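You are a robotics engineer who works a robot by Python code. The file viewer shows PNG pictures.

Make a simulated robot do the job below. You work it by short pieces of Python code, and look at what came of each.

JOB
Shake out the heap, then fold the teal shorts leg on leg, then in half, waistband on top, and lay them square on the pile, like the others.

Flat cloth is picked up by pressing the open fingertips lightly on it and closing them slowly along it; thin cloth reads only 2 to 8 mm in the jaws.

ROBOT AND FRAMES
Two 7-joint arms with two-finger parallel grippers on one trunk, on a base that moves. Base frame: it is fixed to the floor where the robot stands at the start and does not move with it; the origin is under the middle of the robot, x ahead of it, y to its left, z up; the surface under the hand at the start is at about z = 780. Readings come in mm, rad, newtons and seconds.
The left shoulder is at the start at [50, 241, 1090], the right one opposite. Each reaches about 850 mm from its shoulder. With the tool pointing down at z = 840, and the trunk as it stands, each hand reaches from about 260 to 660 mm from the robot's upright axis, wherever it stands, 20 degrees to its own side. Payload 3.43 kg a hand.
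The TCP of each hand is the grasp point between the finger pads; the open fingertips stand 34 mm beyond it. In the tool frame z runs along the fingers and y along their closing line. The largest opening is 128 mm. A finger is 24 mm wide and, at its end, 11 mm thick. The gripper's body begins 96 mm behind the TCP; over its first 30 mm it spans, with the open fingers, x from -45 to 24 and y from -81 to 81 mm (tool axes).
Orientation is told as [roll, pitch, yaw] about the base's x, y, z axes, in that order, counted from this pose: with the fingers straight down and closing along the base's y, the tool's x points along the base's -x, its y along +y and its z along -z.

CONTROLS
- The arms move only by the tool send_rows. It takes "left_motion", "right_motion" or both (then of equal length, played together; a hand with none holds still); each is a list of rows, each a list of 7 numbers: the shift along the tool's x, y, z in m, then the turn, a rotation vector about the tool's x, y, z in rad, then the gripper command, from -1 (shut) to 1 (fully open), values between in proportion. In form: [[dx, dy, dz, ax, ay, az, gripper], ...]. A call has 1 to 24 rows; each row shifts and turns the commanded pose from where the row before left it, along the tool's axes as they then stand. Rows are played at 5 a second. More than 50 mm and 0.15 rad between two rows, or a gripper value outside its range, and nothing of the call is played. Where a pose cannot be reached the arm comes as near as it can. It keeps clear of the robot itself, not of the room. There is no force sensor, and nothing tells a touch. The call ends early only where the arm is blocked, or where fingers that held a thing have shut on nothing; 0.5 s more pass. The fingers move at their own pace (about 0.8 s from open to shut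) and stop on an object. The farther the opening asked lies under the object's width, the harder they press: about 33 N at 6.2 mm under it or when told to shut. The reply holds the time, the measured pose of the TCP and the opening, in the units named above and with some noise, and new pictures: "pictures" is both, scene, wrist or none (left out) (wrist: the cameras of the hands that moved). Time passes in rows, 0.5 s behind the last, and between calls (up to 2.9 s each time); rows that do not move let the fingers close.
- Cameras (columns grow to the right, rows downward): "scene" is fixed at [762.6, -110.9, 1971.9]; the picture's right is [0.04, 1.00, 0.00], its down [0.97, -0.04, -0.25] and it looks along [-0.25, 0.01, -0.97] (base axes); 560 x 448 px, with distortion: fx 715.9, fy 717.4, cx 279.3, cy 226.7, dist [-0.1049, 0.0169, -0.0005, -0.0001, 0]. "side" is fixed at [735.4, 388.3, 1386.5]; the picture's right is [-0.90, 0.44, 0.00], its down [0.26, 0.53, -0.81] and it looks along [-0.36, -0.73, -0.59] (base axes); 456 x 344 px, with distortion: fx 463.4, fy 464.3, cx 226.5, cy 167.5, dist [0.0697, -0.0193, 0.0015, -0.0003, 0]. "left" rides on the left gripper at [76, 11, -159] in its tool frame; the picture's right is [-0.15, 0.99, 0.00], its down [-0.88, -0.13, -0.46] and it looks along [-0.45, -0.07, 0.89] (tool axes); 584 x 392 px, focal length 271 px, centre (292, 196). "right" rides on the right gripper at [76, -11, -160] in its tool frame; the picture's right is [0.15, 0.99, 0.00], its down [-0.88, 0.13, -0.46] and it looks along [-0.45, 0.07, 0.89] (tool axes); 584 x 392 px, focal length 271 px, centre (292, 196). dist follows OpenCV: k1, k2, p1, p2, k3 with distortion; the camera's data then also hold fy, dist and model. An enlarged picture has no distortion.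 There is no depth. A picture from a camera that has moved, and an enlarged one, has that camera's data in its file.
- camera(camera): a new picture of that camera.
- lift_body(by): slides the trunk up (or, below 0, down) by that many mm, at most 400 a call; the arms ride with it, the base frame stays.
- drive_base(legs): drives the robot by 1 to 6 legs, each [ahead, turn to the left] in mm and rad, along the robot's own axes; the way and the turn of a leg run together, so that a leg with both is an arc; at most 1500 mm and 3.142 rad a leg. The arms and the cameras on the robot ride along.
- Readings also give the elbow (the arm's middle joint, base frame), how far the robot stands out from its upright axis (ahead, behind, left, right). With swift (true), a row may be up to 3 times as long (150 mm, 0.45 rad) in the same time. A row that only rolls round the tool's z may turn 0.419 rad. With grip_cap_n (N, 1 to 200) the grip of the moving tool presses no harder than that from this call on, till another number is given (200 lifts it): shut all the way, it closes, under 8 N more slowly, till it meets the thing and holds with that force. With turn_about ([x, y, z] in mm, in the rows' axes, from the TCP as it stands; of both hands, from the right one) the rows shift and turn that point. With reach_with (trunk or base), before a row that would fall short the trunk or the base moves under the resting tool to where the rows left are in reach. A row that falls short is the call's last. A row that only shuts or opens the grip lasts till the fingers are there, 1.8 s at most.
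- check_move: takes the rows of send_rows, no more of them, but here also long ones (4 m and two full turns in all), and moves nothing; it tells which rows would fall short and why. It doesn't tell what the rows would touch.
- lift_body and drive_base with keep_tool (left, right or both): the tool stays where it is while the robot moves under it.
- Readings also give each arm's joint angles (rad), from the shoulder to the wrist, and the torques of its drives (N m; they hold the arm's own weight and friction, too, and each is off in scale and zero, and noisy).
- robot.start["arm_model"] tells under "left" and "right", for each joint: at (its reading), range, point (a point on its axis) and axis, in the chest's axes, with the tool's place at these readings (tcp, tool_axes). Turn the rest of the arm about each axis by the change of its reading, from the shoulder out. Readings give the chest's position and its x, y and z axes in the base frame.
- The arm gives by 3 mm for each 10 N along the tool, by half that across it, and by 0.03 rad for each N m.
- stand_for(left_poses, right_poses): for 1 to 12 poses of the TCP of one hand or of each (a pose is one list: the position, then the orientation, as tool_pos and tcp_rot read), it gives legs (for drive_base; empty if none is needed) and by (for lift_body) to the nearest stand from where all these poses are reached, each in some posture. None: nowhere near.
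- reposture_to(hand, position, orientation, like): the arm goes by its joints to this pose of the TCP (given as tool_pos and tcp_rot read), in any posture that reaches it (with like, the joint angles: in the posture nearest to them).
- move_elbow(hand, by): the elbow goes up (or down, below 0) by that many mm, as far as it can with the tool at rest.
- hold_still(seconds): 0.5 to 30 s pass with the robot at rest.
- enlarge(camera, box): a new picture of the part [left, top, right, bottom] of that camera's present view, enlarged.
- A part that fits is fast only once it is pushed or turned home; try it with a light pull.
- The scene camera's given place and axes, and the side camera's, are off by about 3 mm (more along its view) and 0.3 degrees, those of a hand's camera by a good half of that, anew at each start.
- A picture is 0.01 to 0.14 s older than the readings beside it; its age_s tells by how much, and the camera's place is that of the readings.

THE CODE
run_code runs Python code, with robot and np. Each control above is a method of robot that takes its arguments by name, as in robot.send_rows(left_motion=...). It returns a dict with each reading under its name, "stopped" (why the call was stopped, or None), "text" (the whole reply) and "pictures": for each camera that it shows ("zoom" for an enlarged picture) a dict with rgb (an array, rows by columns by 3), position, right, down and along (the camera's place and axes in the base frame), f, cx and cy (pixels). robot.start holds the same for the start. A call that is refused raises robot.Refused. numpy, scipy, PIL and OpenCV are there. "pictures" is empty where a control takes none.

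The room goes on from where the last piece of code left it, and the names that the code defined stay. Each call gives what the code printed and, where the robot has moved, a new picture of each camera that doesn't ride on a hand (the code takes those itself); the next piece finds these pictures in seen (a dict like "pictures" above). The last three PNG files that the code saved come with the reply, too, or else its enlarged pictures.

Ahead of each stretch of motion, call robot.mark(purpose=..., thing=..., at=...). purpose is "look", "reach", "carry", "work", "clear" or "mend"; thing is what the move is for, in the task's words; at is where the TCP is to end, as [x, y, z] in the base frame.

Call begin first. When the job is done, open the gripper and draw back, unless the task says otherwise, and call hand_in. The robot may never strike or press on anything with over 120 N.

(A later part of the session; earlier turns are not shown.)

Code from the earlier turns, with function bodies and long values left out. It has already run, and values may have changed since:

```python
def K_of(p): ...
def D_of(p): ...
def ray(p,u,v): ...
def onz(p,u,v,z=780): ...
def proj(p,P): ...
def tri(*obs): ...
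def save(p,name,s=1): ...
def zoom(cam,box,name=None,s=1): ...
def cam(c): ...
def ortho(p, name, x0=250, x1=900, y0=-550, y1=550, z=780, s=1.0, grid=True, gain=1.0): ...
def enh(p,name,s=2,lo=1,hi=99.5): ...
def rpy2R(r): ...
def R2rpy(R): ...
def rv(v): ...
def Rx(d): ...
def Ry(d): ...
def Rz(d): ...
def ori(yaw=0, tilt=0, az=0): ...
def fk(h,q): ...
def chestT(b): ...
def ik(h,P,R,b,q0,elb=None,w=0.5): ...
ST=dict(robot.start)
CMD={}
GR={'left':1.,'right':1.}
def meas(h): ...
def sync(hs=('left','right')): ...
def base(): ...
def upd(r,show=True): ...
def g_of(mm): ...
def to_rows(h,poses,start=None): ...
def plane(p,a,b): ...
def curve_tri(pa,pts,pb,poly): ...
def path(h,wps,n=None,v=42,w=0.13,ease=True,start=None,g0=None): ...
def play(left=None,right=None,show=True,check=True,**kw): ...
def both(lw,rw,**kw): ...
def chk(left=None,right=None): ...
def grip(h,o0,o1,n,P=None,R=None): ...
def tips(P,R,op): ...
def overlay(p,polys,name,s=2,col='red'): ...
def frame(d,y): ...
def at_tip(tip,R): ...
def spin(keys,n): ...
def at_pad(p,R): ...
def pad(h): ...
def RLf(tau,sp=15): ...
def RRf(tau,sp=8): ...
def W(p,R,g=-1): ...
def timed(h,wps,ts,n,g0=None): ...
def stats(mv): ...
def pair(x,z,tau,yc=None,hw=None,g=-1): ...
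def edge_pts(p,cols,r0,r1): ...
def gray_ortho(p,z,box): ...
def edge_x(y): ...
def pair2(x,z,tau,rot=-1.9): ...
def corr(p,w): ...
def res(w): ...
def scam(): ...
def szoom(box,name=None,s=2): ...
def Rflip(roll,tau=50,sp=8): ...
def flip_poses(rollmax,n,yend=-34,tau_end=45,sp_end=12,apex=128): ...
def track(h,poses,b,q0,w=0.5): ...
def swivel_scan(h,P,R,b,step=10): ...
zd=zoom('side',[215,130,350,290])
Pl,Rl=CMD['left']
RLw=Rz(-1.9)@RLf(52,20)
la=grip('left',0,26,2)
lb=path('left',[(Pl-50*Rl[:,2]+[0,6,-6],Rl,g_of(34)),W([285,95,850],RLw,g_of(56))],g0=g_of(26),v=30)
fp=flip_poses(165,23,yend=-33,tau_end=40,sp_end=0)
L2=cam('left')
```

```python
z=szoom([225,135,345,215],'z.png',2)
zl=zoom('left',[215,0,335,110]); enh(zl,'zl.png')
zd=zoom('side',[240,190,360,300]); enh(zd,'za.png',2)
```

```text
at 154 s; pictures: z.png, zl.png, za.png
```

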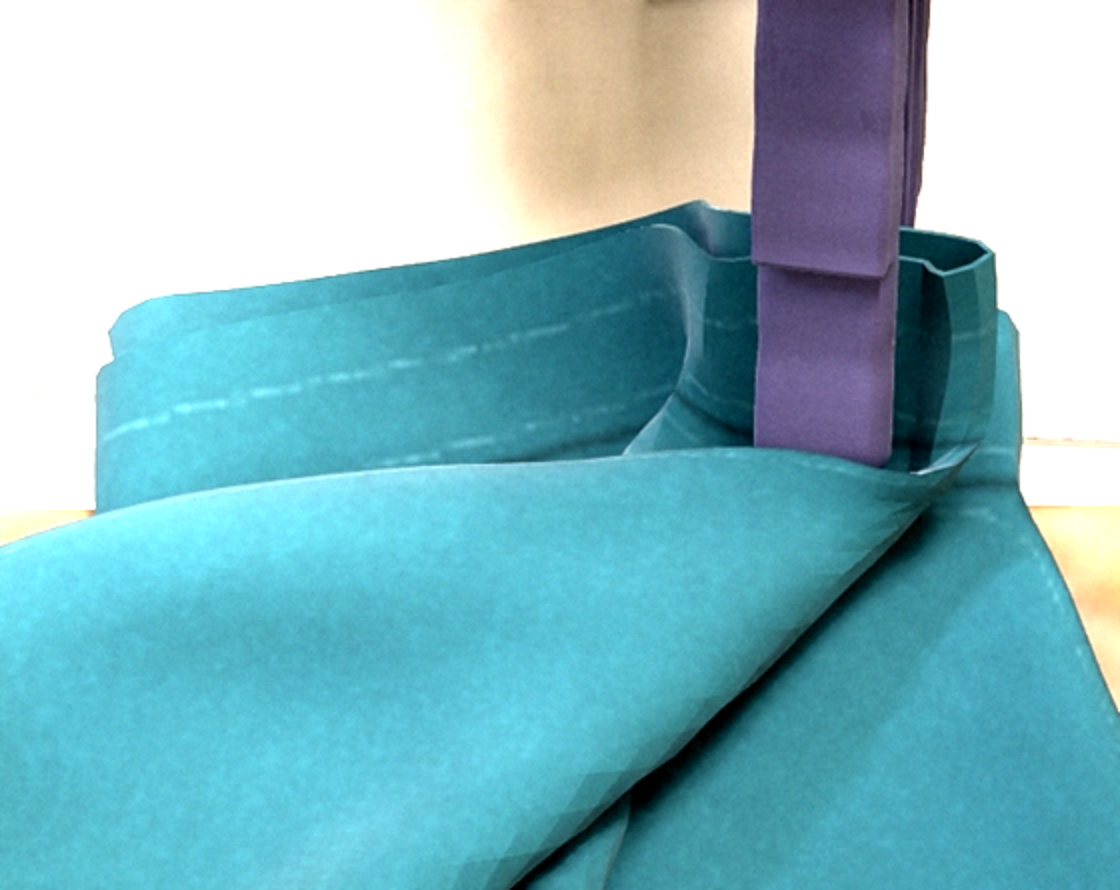

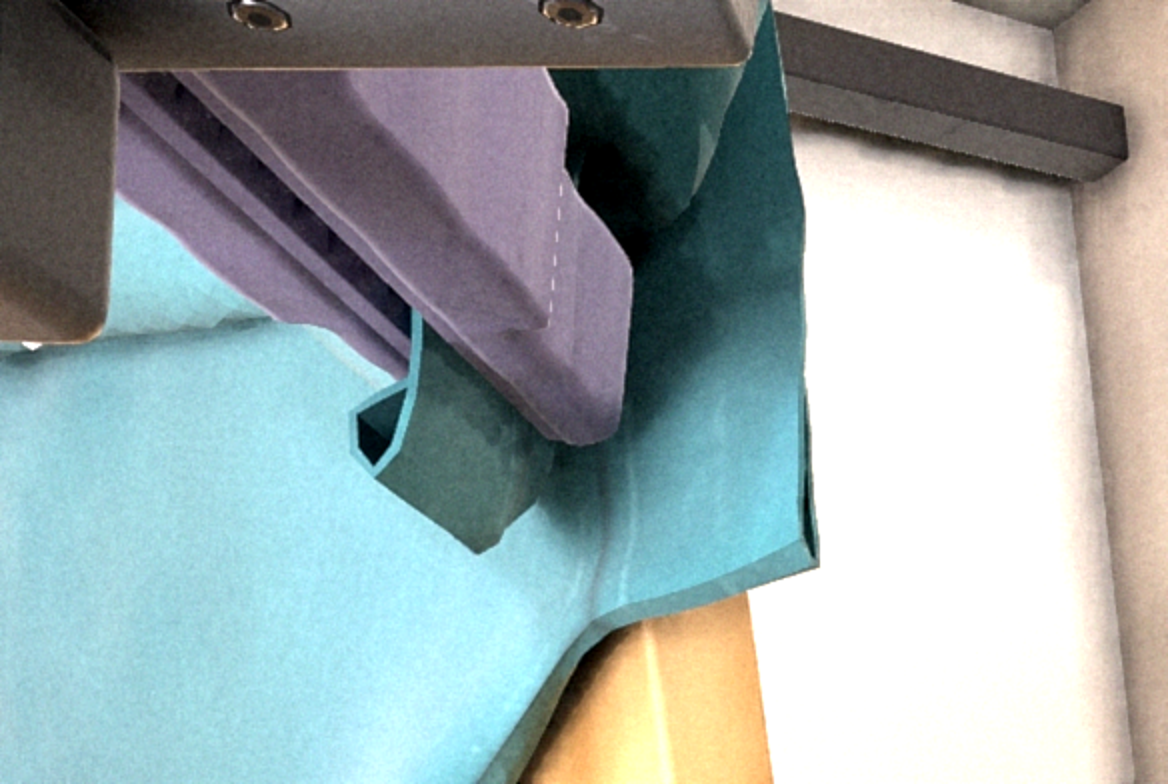

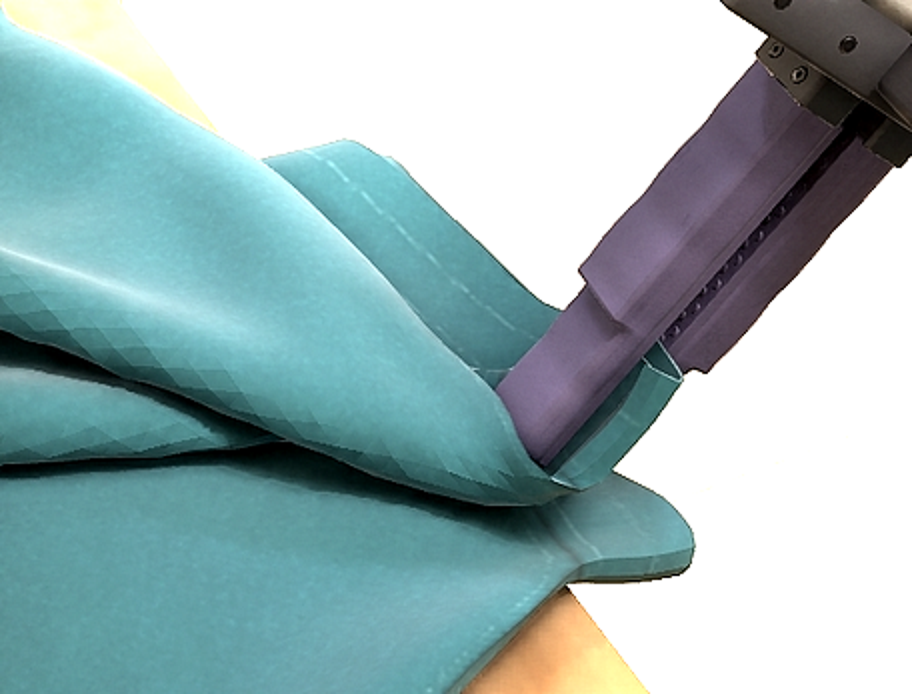

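```python
Pr,Rr=CMD['right']; nup=Rr[:,1]*np.sign(Rr[2,1])
ra=[(Pr+nup*2,Rr,g_of(9)),(Pr+nup*4,Rr,g_of(15)),(Pr+nup*4,Rr,g_of(15))]
RRw=Rz(-1.9)@RRf(55,15); RLw=Rz(-1.9)@RLf(55,16)
Pb_=Pr+nup*4-52*Rr[:,2]
rb=[(Pr+nup*4-s*Rr[:,2],Rr,g_of(16)) for s in(10,30,52)]
CM=CMD['right']; CMD['right']=(Pb_,Rr)
rc=timed('right',[W([300,-105,862],Rflip(82,48,8),g_of(40)),W([296,-168,840],RRw,g_of(66))],[.5,1],12,g0=g_of(16)); CMD['right']=CM
lw=path('left',[W([300,-18,838],RLw,g_of(66))],n=6)
mv=dict(left=[(CMD['left'][0],CMD['left'][1],GR['left'])]*12+lw,right=ra+rb+rc); stats(mv); chk(**mv)
robot.mark(purpose='reach',thing='doubled waistband, both ends',at=[335,-158,808])
r=play(**mv,swift=True)
z=szoom([215,115,355,215],'z.png',2)
L2=cam('left'); save(L2,'l.png',2); R3=cam('right'); save(R3,'r.png',2)
```

```text
left 18 max step 23.1 0.017
right 18 max step 22.0 0.264
dist [149, 150, 150, 146, 138, 133, 138, 151, 163, 175, 188, 200, 201, 190, 178, 167, 155, 150]
every row is in reach
t 159.9 stopped None base [-1.6610e+02  1.0930e+02  1.8000e-02  1.0742e+03] out [500.0, 280.0, 300.0, 610.0]
  left [286.4, -12.7, 847.7] [-0.981, 0.157, 1.307] open 65.2 elb [182.0, 308.0, 1125.0] q [ 1.77 -0.1  -2.03  1.93 -2.59  1.31  0.64]
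  right [282.9, -172.3, 848.0] [0.977, 0.143, -1.384] open 66.2 elb [-94.0, -442.0, 1072.0] q [ 0.9   1.6  -1.34  2.45 -2.88  0.64 -0.14]
at 160 s; pictures: scene, side, z.png, l.png, r.png
```

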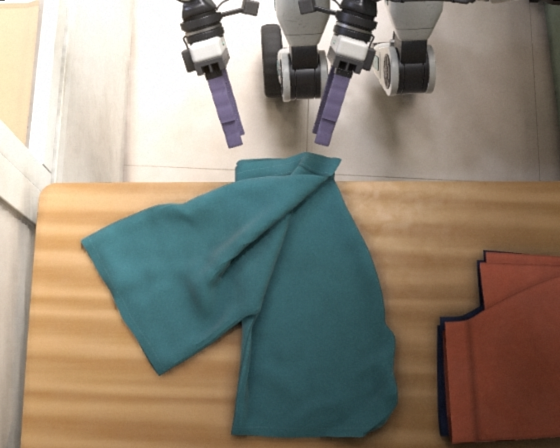

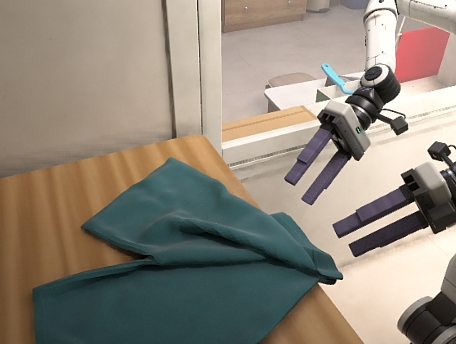

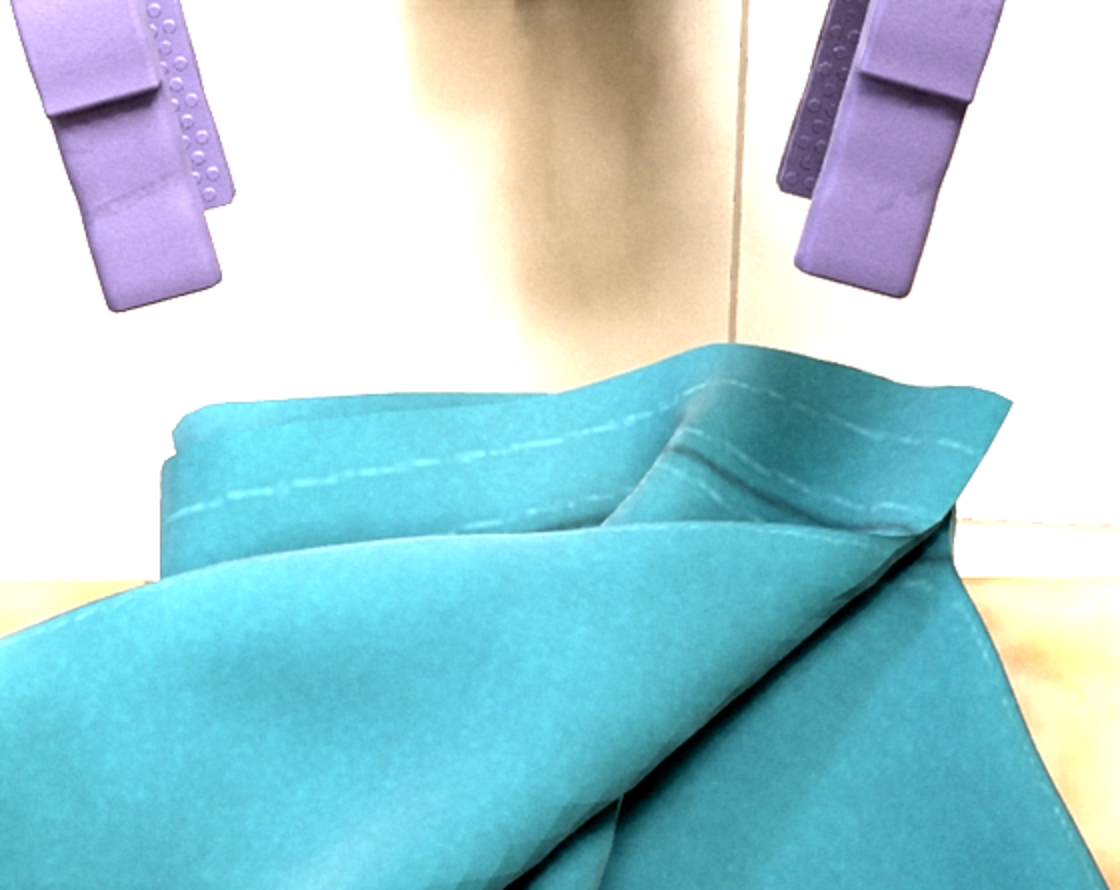

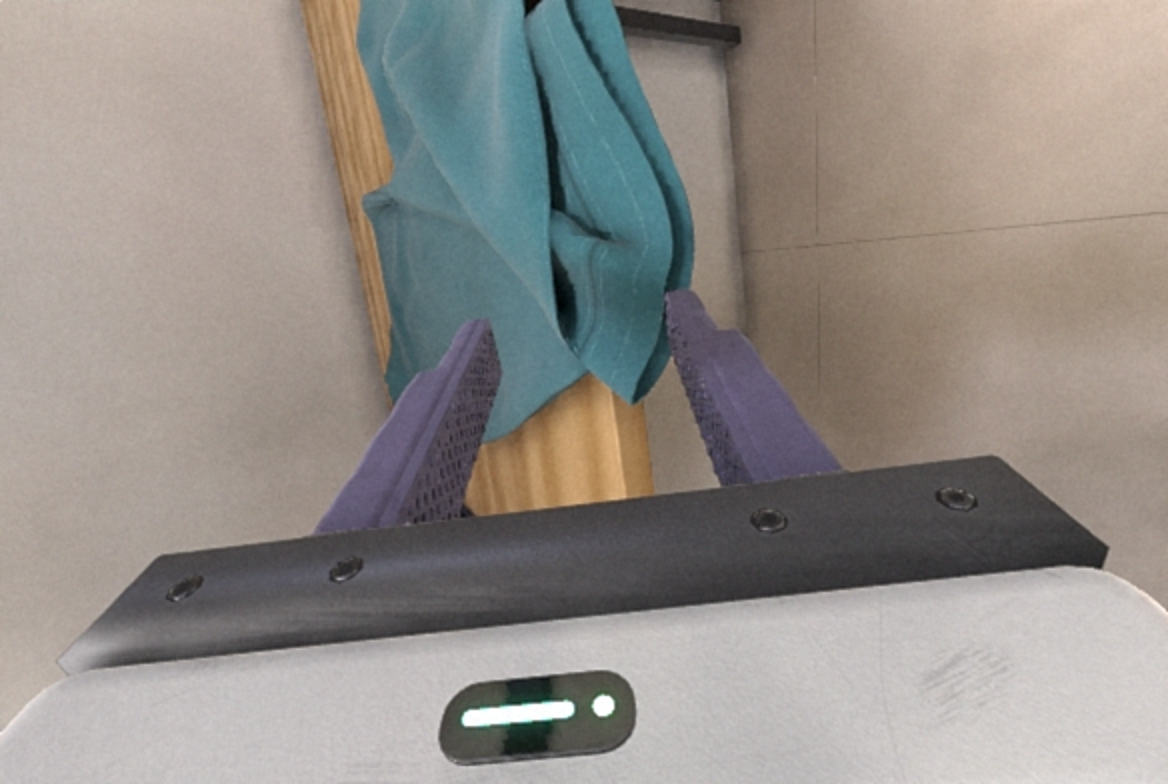

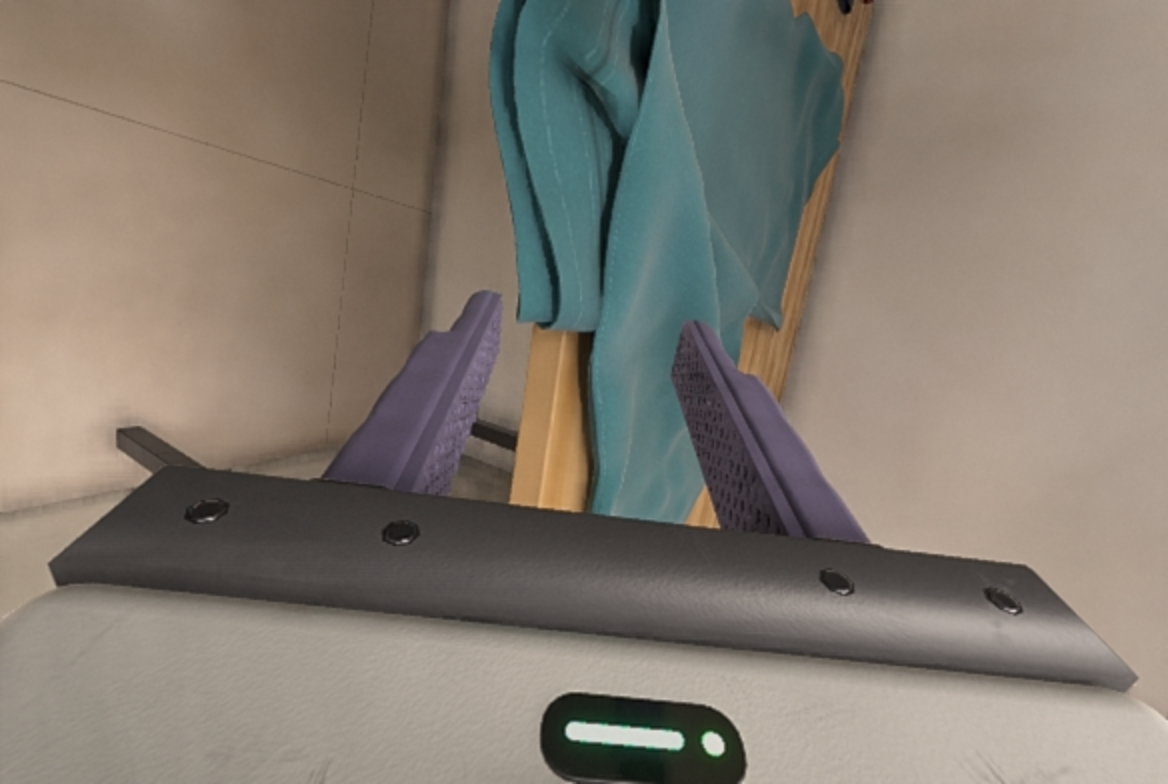

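```python
zl=zoom('left',[230,40,380,220]); enh(zl,'zl.png')
zr=zoom('right',[210,0,360,185]); enh(zr,'zr.png')
zd=zoom('side',[240,190,360,300]); enh(zd,'za.png',2)
zs=z
```

```text
at 160 s; pictures: zl.png, zr.png, za.png
```

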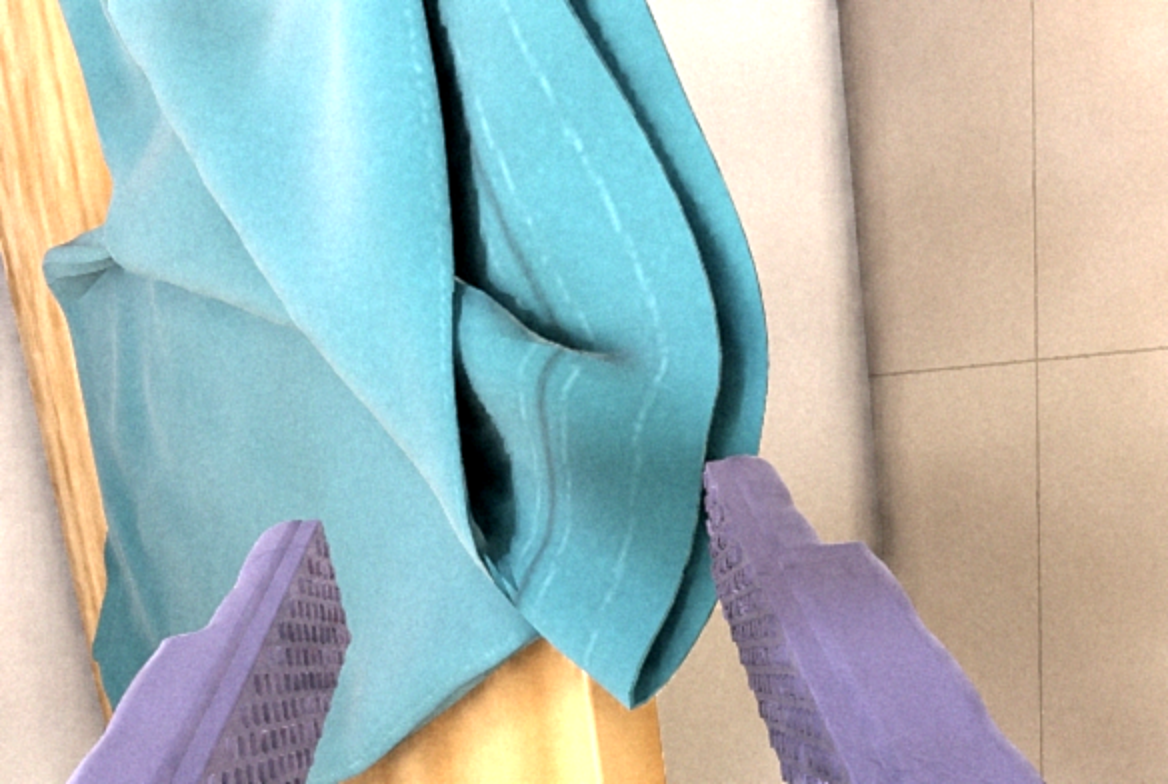

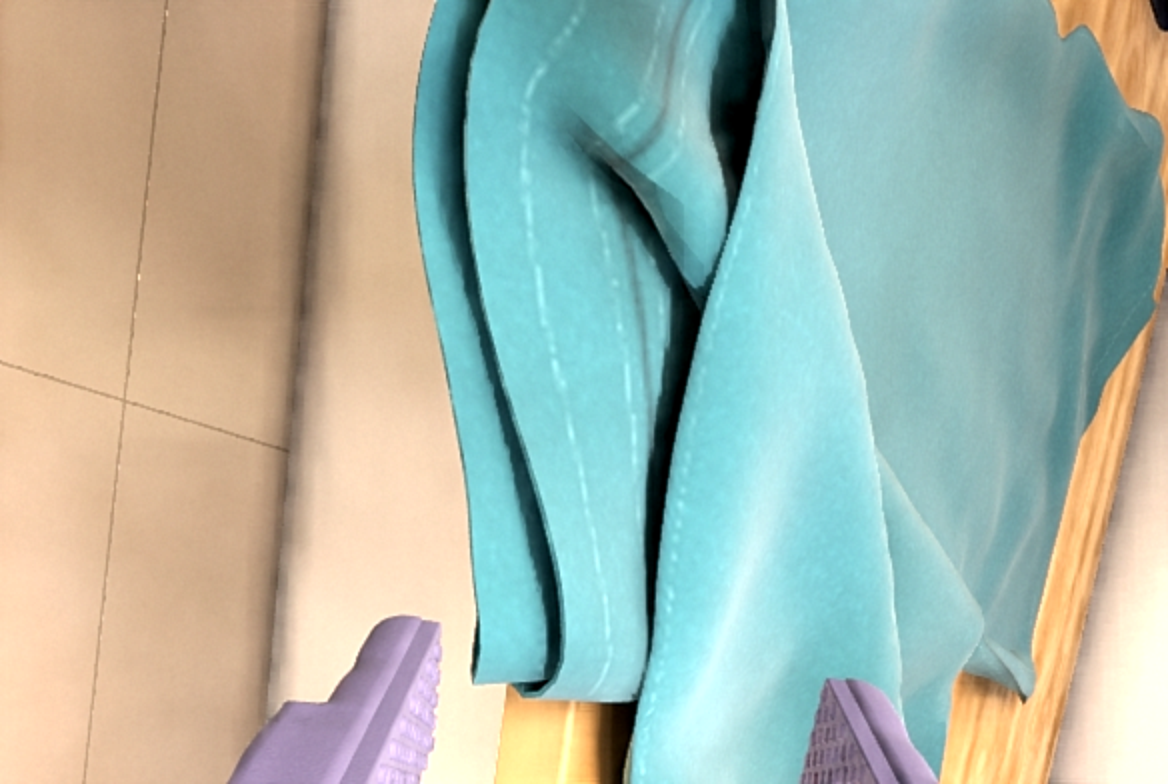

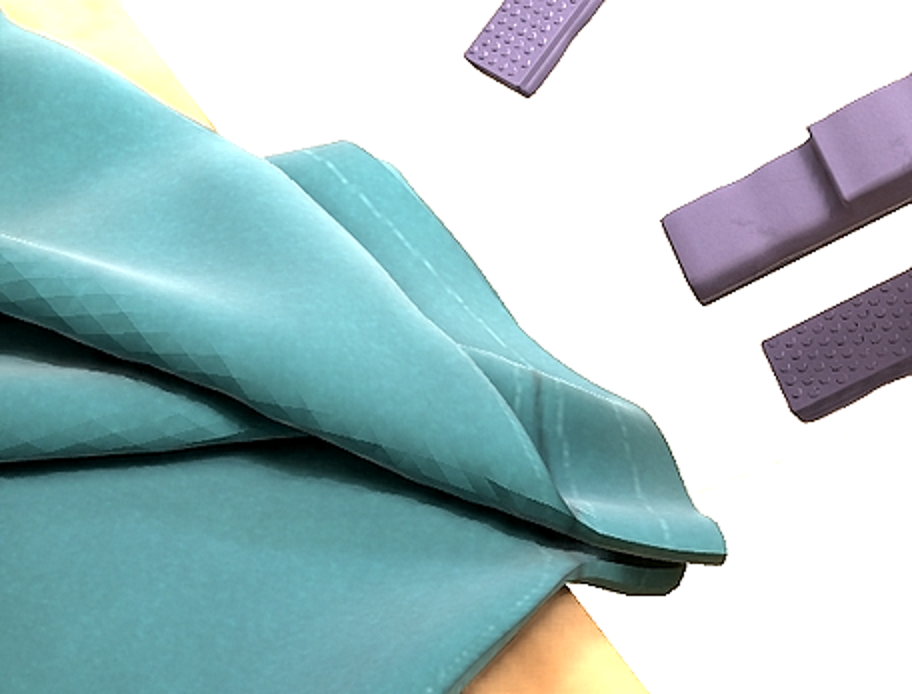

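```python
def T(n,*o):
    X,e=tri(*[(p,u/2,v/2) for p,u,v in o]); print(n,np.round(X,1),np.round(e,1)); return X
T('top end corner',(zs,1012,402),(zl,633,707),(zd,725,558))
T('top seam corner',(zs,945,518),(zl,520,605),(zd,580,530))
T('hump edge',(zs,725,344),(zl,718,340),(zd,640,410))
T('fold inner',(zs,175,432),(zr,473,683))
T('fold outer',(zs,163,462),(zr,525,697))
T('fold outer top',(zs,185,450),(zr,560,650),(zd,345,142))
print('ridge'); curve_tri(zs,np.array([(200,570),(260,555),(450,535),(700,520),(850,530)])/2,zr,np.array([(635,750),(650,660),(660,540),(690,370),(740,200),(778,20)])/2)
for uv in((675,592),(685,565),(630,595),(570,582)):
    o,dd=ray(zd,uv[0]/2,uv[1]/2); print(uv,[np.round(o+dd*(y-o[1])/dd[1]) for y in(-2,-12)])
print([np.round(onz(zs,u/2,v/2,782)) for u,v in((955,520),(955,560))])
```

```text
top end corner [337.1  13.8 792.8] [2.2 0.9 2. ]
top seam corner [367.1  -6.5 798.7] [5.4 3.6 3.5]
hump edge [314.1 -52.  775.9] [5.1 6.4 2.5]
fold inner [ 330.3 -168.2  779.8] [1.6 1.6]
fold outer [ 339.8 -170.4  787.1] [1.8 1.8]
fold outer top [ 341.7 -162.9  794.8] [4.4 5.8 2.4]
ridge
[ 369. -164.  800.] 0.14
[ 367. -151.  801.] 0.18
[ 364. -110.  803.] 0.09
[365. -56. 809.] 0.21
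[369. -25. 810.] 1.2
(675, 592) [array([337.,  -2., 761.]), array([327., -12., 744.])]
(685, 565) [array([336.,  -2., 771.]), array([326., -12., 755.])]
(630, 595) [array([353.,  -2., 768.]), array([343., -12., 752.])]
(570, 582) [array([375.,  -2., 784.]), array([366., -12., 769.])]
[array([358.,   1., 782.]), array([367.,   1., 782.])]
at 160 s; pictures: none, as the robot has not moved
```

```python
def grasp_seq(tipc,R,back=45,lo=46,up=22,nclose=6):
    d=R[:,2]; n=R[:,1]*np.sign(R[2,1]); op=lo+up
    c=np.array(tipc,float)+n*(up-lo)/2
    app=[(at_tip(c-back*d,R),R,g_of(op)),(at_tip(c,R),R,g_of(op))]
    cl=[]
    for l,u in zip(np.linspace(lo,0,nclose+1)[1:],np.linspace(up,0,nclose+1)[1:]):
        cl.append((at_tip(np.array(tipc,float)+n*(u-l)/2,R),R,g_of(l+u)))
    return app,cl
TL=np.array([360,-29,788.]); TR=np.array([358.5,-150,787.])
for tau in(62,66,70):
    RLg=Rz(-1.9)@RLf(tau,16); RRg=Rz(-1.9)@RRf(tau,18)
    al,cl=grasp_seq(TL,RLg,lo=46,up=22); ar,cr=grasp_seq(TR,RRg,lo=34,up=20)
    mv=both(al,ar,v=22,w=0.1); print(tau,len(mv['left']),end=' '); chk(left=mv['left']+cl,right=mv['right']+cr)
```

```text
62 5 right hand would fall short: row 1, 2, 3, 4 (row 1: joint 5 at its end (1 is at the shoulder); short by 11.0 mm and 0.035 rad; another posture of the arm reaches the last pose; with reach_with the robot looks for a place from which the rows are in reach)
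66 6 right hand would fall short: row 1, 2, 3, 4 (row 1: joint 5 at its end (1 is at the shoulder); short by 9.0 mm and 0.035 rad; another posture of the arm reaches the last pose; with reach_with the robot looks for a place from which the rows are in reach)
70 6 left hand would fall short: row 5, 6 (row 5: the arm would meet the robot's body; short by 19.0 mm and 0.0 rad; another posture of the arm reaches the last pose; with reach_with the robot looks for a place from which the rows are in reach)
right hand would fall short: row 1, 2, 3, 4, 5 (row 1: joint 5 at its end (1 is at the shoulder); short by 9.0 mm and 0.052 rad; another posture of the arm reaches the last pose; with reach_with the robot looks for a place from which the rows are in reach)
at 160 s; pictures: scene, side
```

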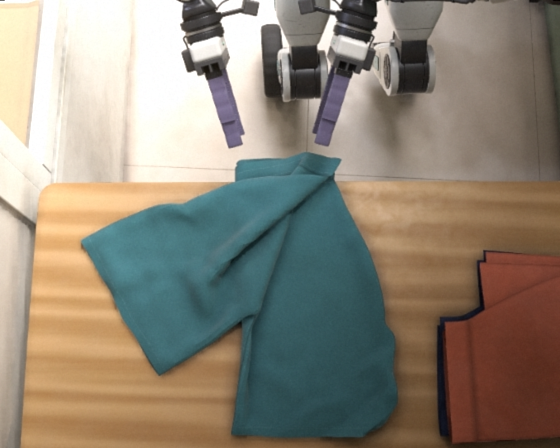

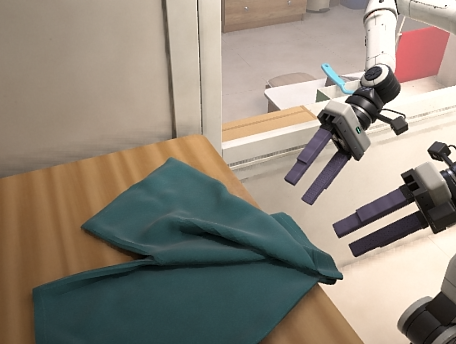

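```python
RLg=Rz(-1.9)@RLf(65,16); RRg=Rz(-1.9)@RRf(62,18)
o=[x for x in swivel_scan('right',at_tip(TR,RRg),RRg,base()) if x[1][5]>0 and x[1][1]<1.6]
for s,q,m,e in o: print(s,np.round(q,2),np.round(e))
r=upd(robot.move_elbow(hand='right',by=-170))
al,cl=grasp_seq(TL,RLg,lo=46,up=22,back=40); ar,cr=grasp_seq(TR,RRg,lo=34,up=20,back=40)
mv=both(al,ar,v=22,w=0.1); chk(left=mv['left']+cl,right=mv['right']+cr)
```

```text
-180 [-0.07 -0.03  0.39  2.22 -2.49  1.22 -2.02] [-116. -129.  764.]
-170 [-0.01 -0.17  0.48  2.22 -2.52  1.32 -2.15] [-98. -87. 767.]
-160 [ 0.07 -0.3   0.58  2.22 -2.57  1.41 -2.29] [-75. -48. 777.]
-50 [ 1.81 -0.36  2.51  2.22  2.76  1.62  2.33] [ 176.  -27. 1128.]
70 [ 1.56  1.37 -2.22  2.22  2.79  0.58  0.4 ] [ -29. -430. 1061.]
110 [-0.2   1.03 -0.18  2.22 -2.77  0.59 -0.79] [-120. -394.  910.]
120 [-0.23  0.87 -0.07  2.22 -2.65  0.66 -1.04] [-134. -368.  875.]
130 [-0.24  0.72  0.02  2.22 -2.56  0.74 -1.25] [-143. -336.  843.]
140 [-0.23  0.56  0.09  2.22 -2.5   0.83 -1.43] [-148. -299.  816.]
150 [-0.2   0.41  0.17  2.22 -2.47  0.93 -1.6 ] [-147. -259.  793.]
160 [-0.17  0.26  0.24  2.22 -2.46  1.03 -1.75] [-141. -216.  777.]
170 [-0.13  0.11  0.31  2.22 -2.46  1.13 -1.89] [-131. -173.  767.]
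t 162.6 stopped None base [-1.6610e+02  1.0930e+02  1.8000e-02  1.0728e+03] out [500.0, 280.0, 300.0, 610.0]
  left [286.4, -12.6, 847.8] [-0.981, 0.157, 1.307] open 65.2 elb [182.0, 308.0, 1125.0] q [ 1.77 -0.1  -2.03  1.93 -2.59  1.31  0.64]
  right [282.8, -172.3, 848.8] [0.979, 0.143, -1.384] open 66.2 elb [-95.0, -442.0, 1071.0] q [ 0.9   1.61 -1.34  2.45 -2.88  0.64 -0.14]
right hand would fall short: row 1, 2, 3 (row 1: joint 5 at its end (1 is at the shoulder); short by 11.0 mm and 0.035 rad; another posture of the arm reaches the last pose; with reach_with the robot looks for a place from which the rows are in reach)
at 163 s; pictures: scene, side
```

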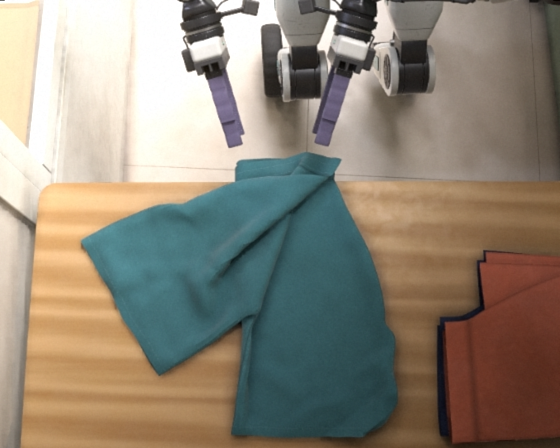

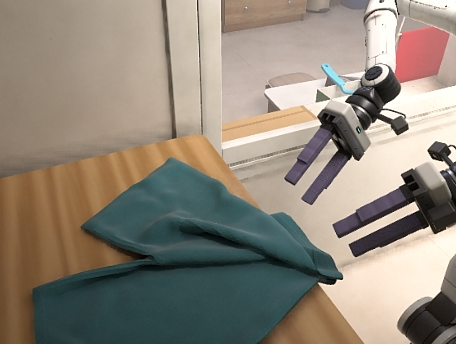

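```python
Ppre=at_tip(TR-58*RRg[:,2]-7*RRg[:,1]*np.sign(RRg[2,1]),RRg)
o=[x for x in swivel_scan('right',Ppre,RRg,base()) if x[1][5]>0 and x[1][1]<1.6 and x[0]==130]
qn=o[0][1]; print(Ppre,qn)
c,C=chestT(base()); qa=np.array(ST['right_joint angles'])
for s in np.linspace(0,1,6):
    p,R_,pts,_=fk('right',qa+(qn-qa)*s); print(np.round(C@(p+34*R_[:,2])+c),np.round(C@pts[3]+c))
r=upd(robot.reposture_to(hand='right',position=[float(v) for v in Ppre],orientation=[float(v) for v in R2rpy(RRg)],like=[float(v) for v in qn]))
CMD['right']=(Ppre,RRg)
mv=both(al,ar,v=22,w=0.1); chk(left=mv['left']+cl,right=mv['right']+cr)
```

```text
[ 277.0599507  -175.74355752  821.89681384] [-0.46749572  0.64614633  0.26849433  2.38496447 -2.41881277  0.78634023
 -1.39194633]
[ 309. -165.  830.] [ -97. -441. 1071.]
[315. -88. 834.] [ -59. -434. 1026.]
[317. -38. 845.] [ -51. -417.  968.]
[322. -33. 854.] [ -75. -392.  909.]
[326. -77. 844.] [-128. -361.  865.]
[ 306. -166.  807.] [-201. -323.  846.]
t 166.8 stopped None base [-1.6610e+02  1.0930e+02  1.8000e-02  1.0727e+03] out [500.0, 280.0, 300.0, 500.0]
  left [286.3, -12.7, 847.7] [-0.981, 0.157, 1.307] open 65.2 elb [182.0, 308.0, 1125.0] q [ 1.77 -0.1  -2.03  1.93 -2.59  1.31  0.64]
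  right [277.6, -175.8, 822.1] [1.101, 0.15, -1.328] open 66.2 elb [-200.0, -322.0, 844.0] q [-0.46  0.64  0.27  2.39 -2.42  0.8  -1.39]
every row is in reach
at 167 s; pictures: scene, side
```

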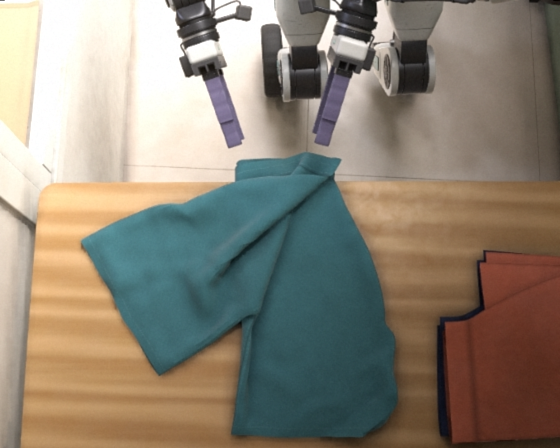

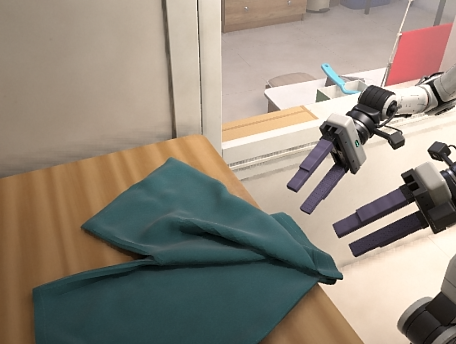

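```python
robot.mark(purpose='reach',thing='doubled waistband, both ends',at=[float(v) for v in cr[-1][0]])
r=play(**mv)
zl=zoom('left',[210,70,380,240]); enh(zl,'zl.png')
zr=zoom('right',[210,70,380,240]); enh(zr,'zr.png')
zd=zoom('side',[250,190,380,310]); enh(zd,'za.png',2)
```

```text
t 168.3 stopped None base [-1.6610e+02  1.0930e+02  1.8000e-02  1.0724e+03] out [540.0, 280.0, 300.0, 480.0]
  left [325.3, -18.6, 791.6] [-1.154, 0.115, 1.283] open 68.2 elb [180.0, 275.0, 1081.0] q [ 1.64 -0.22 -2.26  1.73 -2.86  1.31  0.79]
  right [326.2, -158.9, 796.3] [1.101, 0.15, -1.328] open 54.2 elb [-151.0, -306.0, 818.0] q [-0.25  0.59  0.08  2.22 -2.52  0.8  -1.4 ]
at 168 s; pictures: scene, side, zl.png, zr.png, za.png
```

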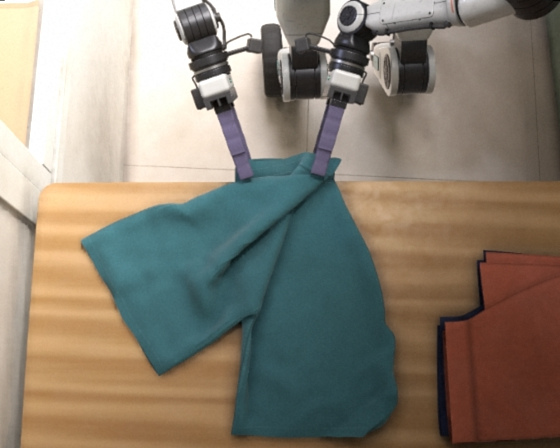

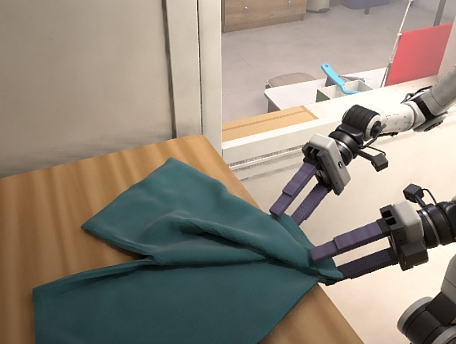

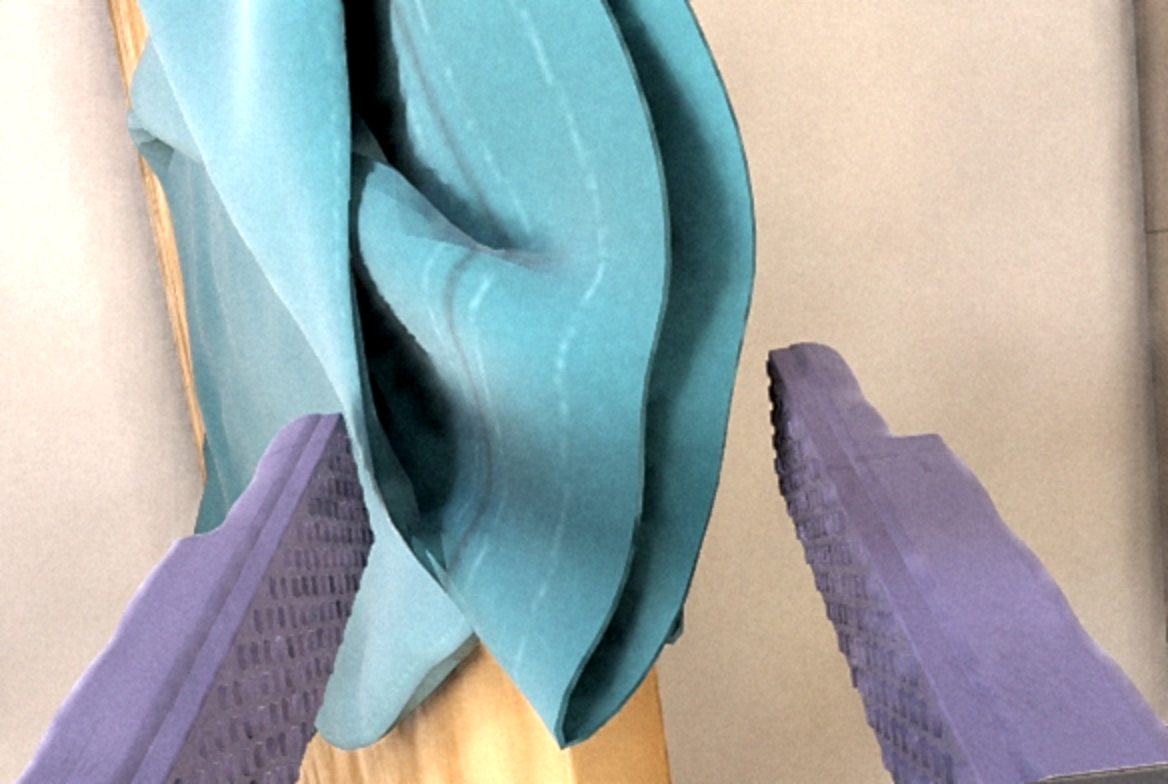

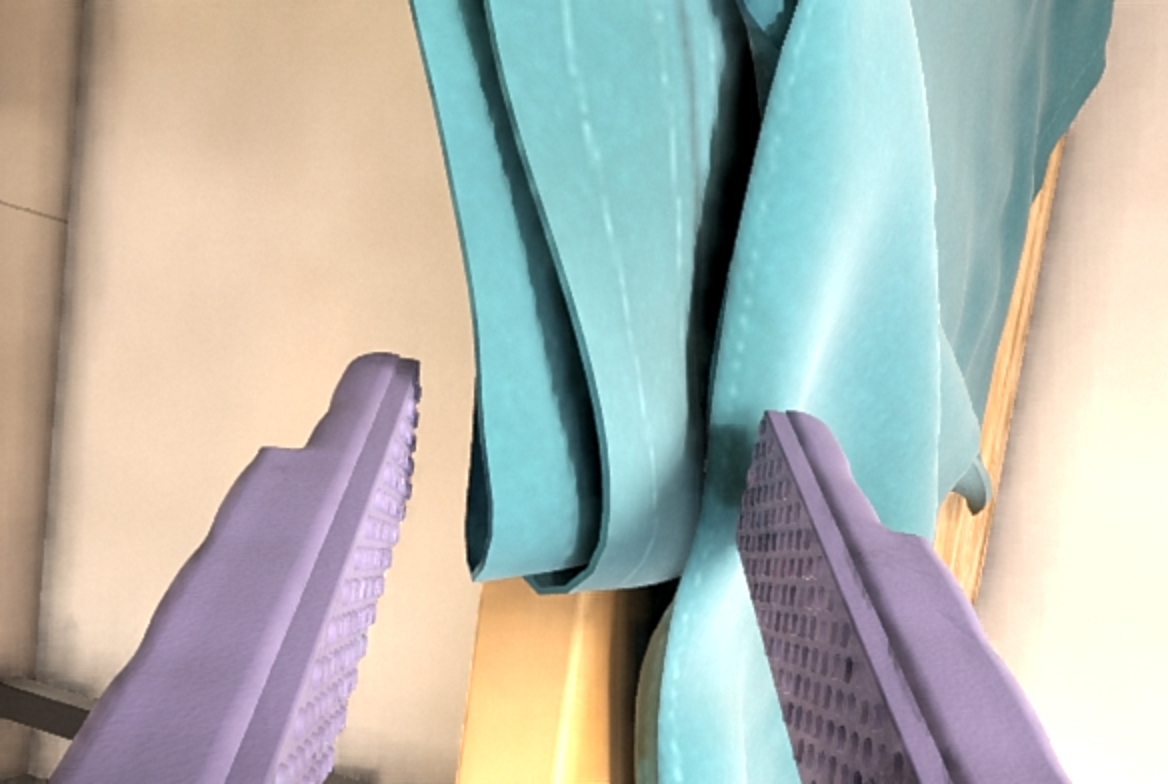

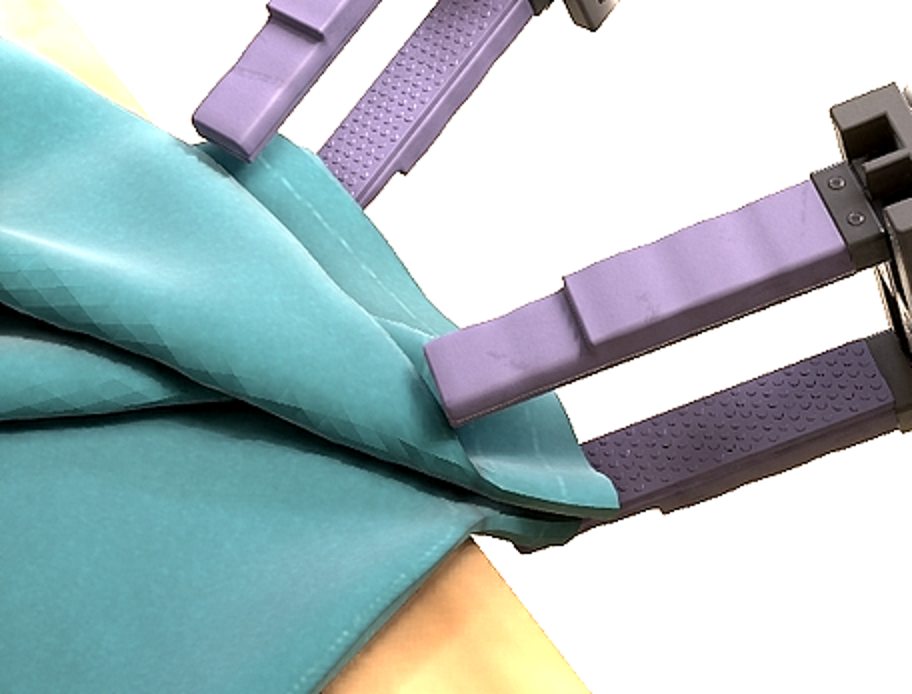

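```python
def close_seq(tipc,R,steps):
    d=R[:,2]; n=R[:,1]*np.sign(R[2,1])
    return [(at_tip(np.array(tipc,float)+n*(u-l)/2-bk*d,R),R,g_of(l+u)) for l,u,bk in steps]
cl=close_seq(TL,RLg,[(32,22,0),(18,21,0),(12,17,3),(8,10,4),(4,4,2),(0,0,0),(0,0,0)])
cr=close_seq(TR,RRg,[(25,20,0),(16,19,1),(11,15,4),(7,9,4),(4,4,1),(0,0,-1),(0,0,-1)])
r=play(left=cl,right=cr)
zl=zoom('left',[210,70,380,240]); enh(zl,'zl.png')
zr=zoom('right',[210,70,380,240]); enh(zr,'zr.png')
zd=zoom('side',[250,190,380,310]); enh(zd,'za.png',2)
```

```text
t 170.7 stopped None base [-1.6610e+02  1.0930e+02  1.8000e-02  1.0724e+03] out [530.0, 280.0, 300.0, 480.0]
  left [330.5, -18.6, 802.8] [-1.154, 0.115, 1.283] open 5.6 elb [180.0, 279.0, 1089.0] q [ 1.67 -0.2  -2.24  1.74 -2.84  1.3   0.77]
  right [330.2, -159.2, 802.0] [1.101, 0.15, -1.328] open 7.6 elb [-145.0, -308.1, 819.0] q [-0.23  0.6   0.08  2.22 -2.52  0.82 -1.39]
at 171 s; pictures: scene, side, zl.png, zr.png, za.png
```

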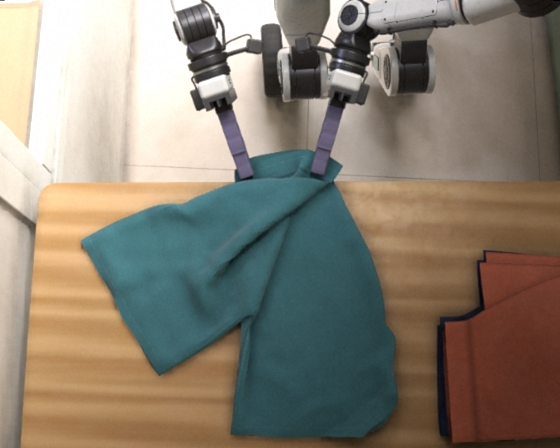

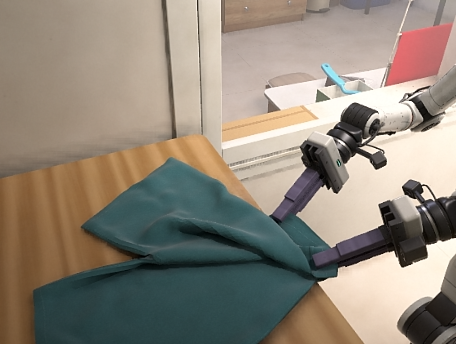

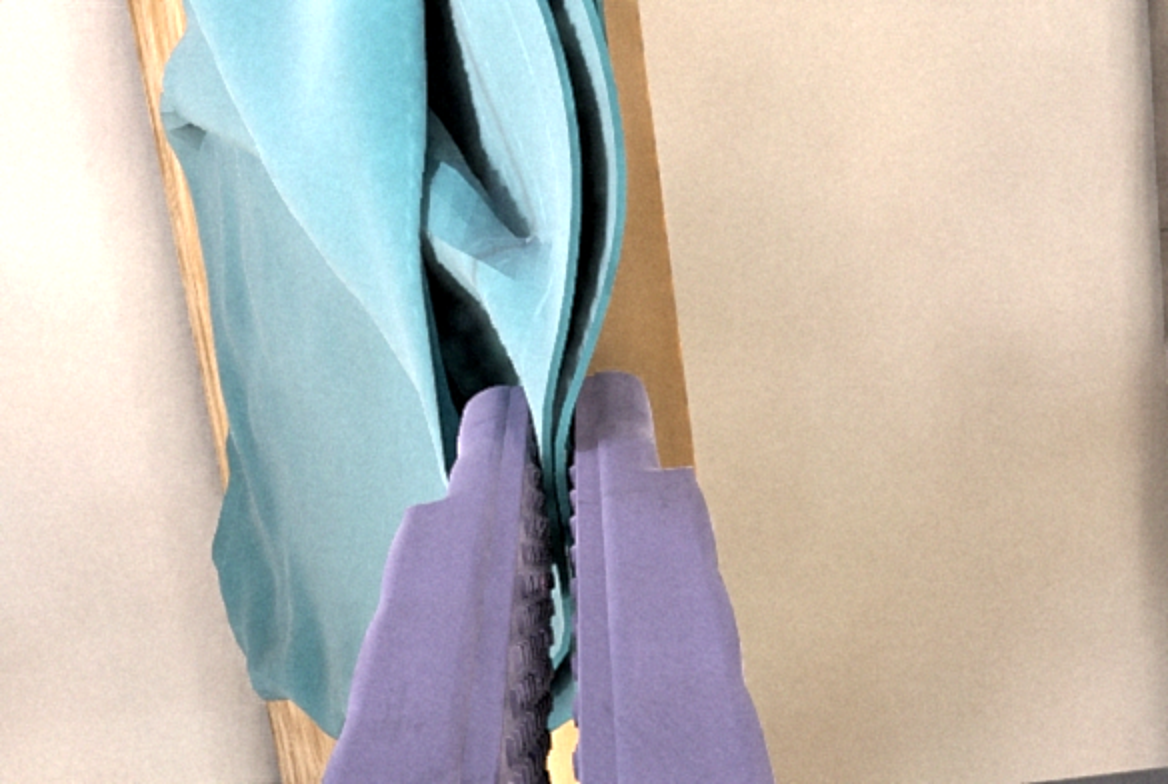

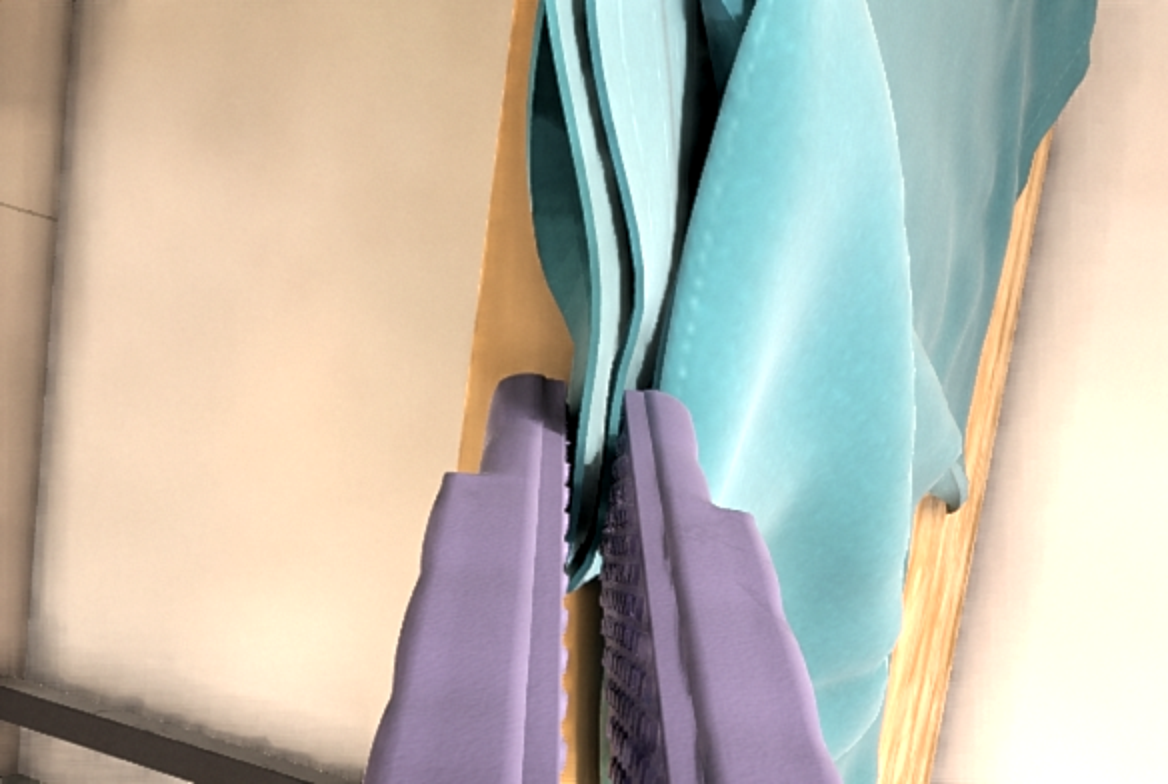

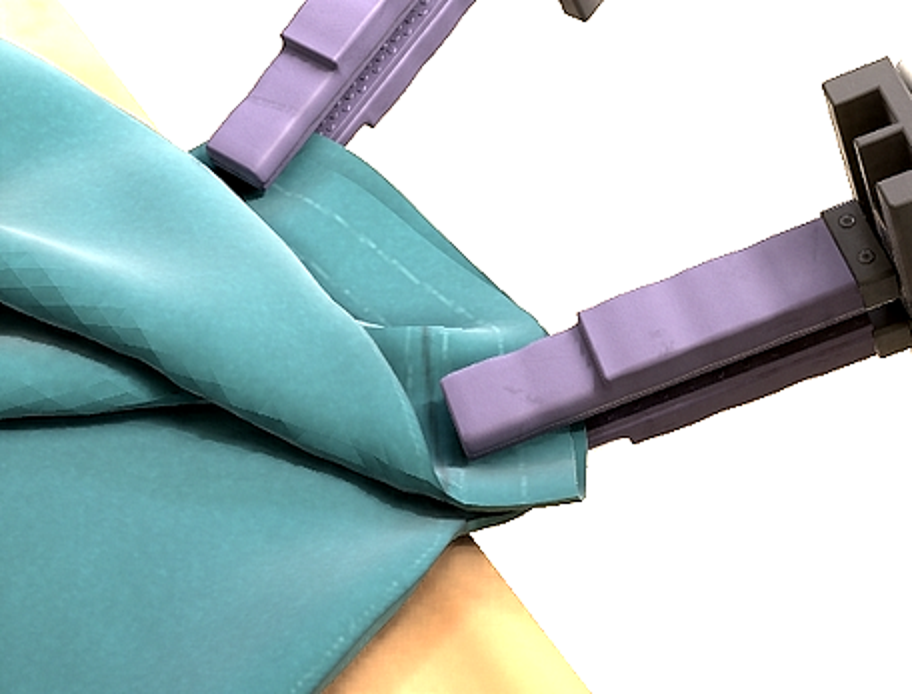

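```python
robot.mark(purpose='work',thing='teal shorts: lift so the legs fall on each other',at=[330,-100,1300])
pl,pr=pad('left'),pad('right')
mv=both([W(pl+[8,3,75],Rz(-1.9)@RLf(60,14))],[W(pr+[8,-1,75],Rz(-1.9)@RRf(58,17))],v=28)
r=play(**mv)
zl=zoom('left',[200,0,400,240]); enh(zl,'zl.png')
zr=zoom('right',[190,0,390,240]); enh(zr,'zr.png')
zd=zoom('side',[260,160,380,290]); enh(zd,'za.png',2)
```

```text
t 172.1 stopped None base [-1.6610e+02  1.0930e+02  1.8000e-02  1.0725e+03] out [540.0, 280.0, 300.0, 510.0]
  left [338.6, -16.2, 878.8] [-1.068, 0.124, 1.323] open 5.6 elb [175.0, 301.0, 1150.0] q [ 1.86 -0.12 -2.06  1.81 -2.57  1.23  0.61]
  right [339.4, -160.2, 877.3] [1.03, 0.159, -1.347] open 7.6 elb [-83.0, -332.0, 837.0] q [ 0.01  0.7   0.09  2.31 -2.42  1.15 -1.22]
at 172 s; pictures: scene, side, zl.png, zr.png, za.png
```

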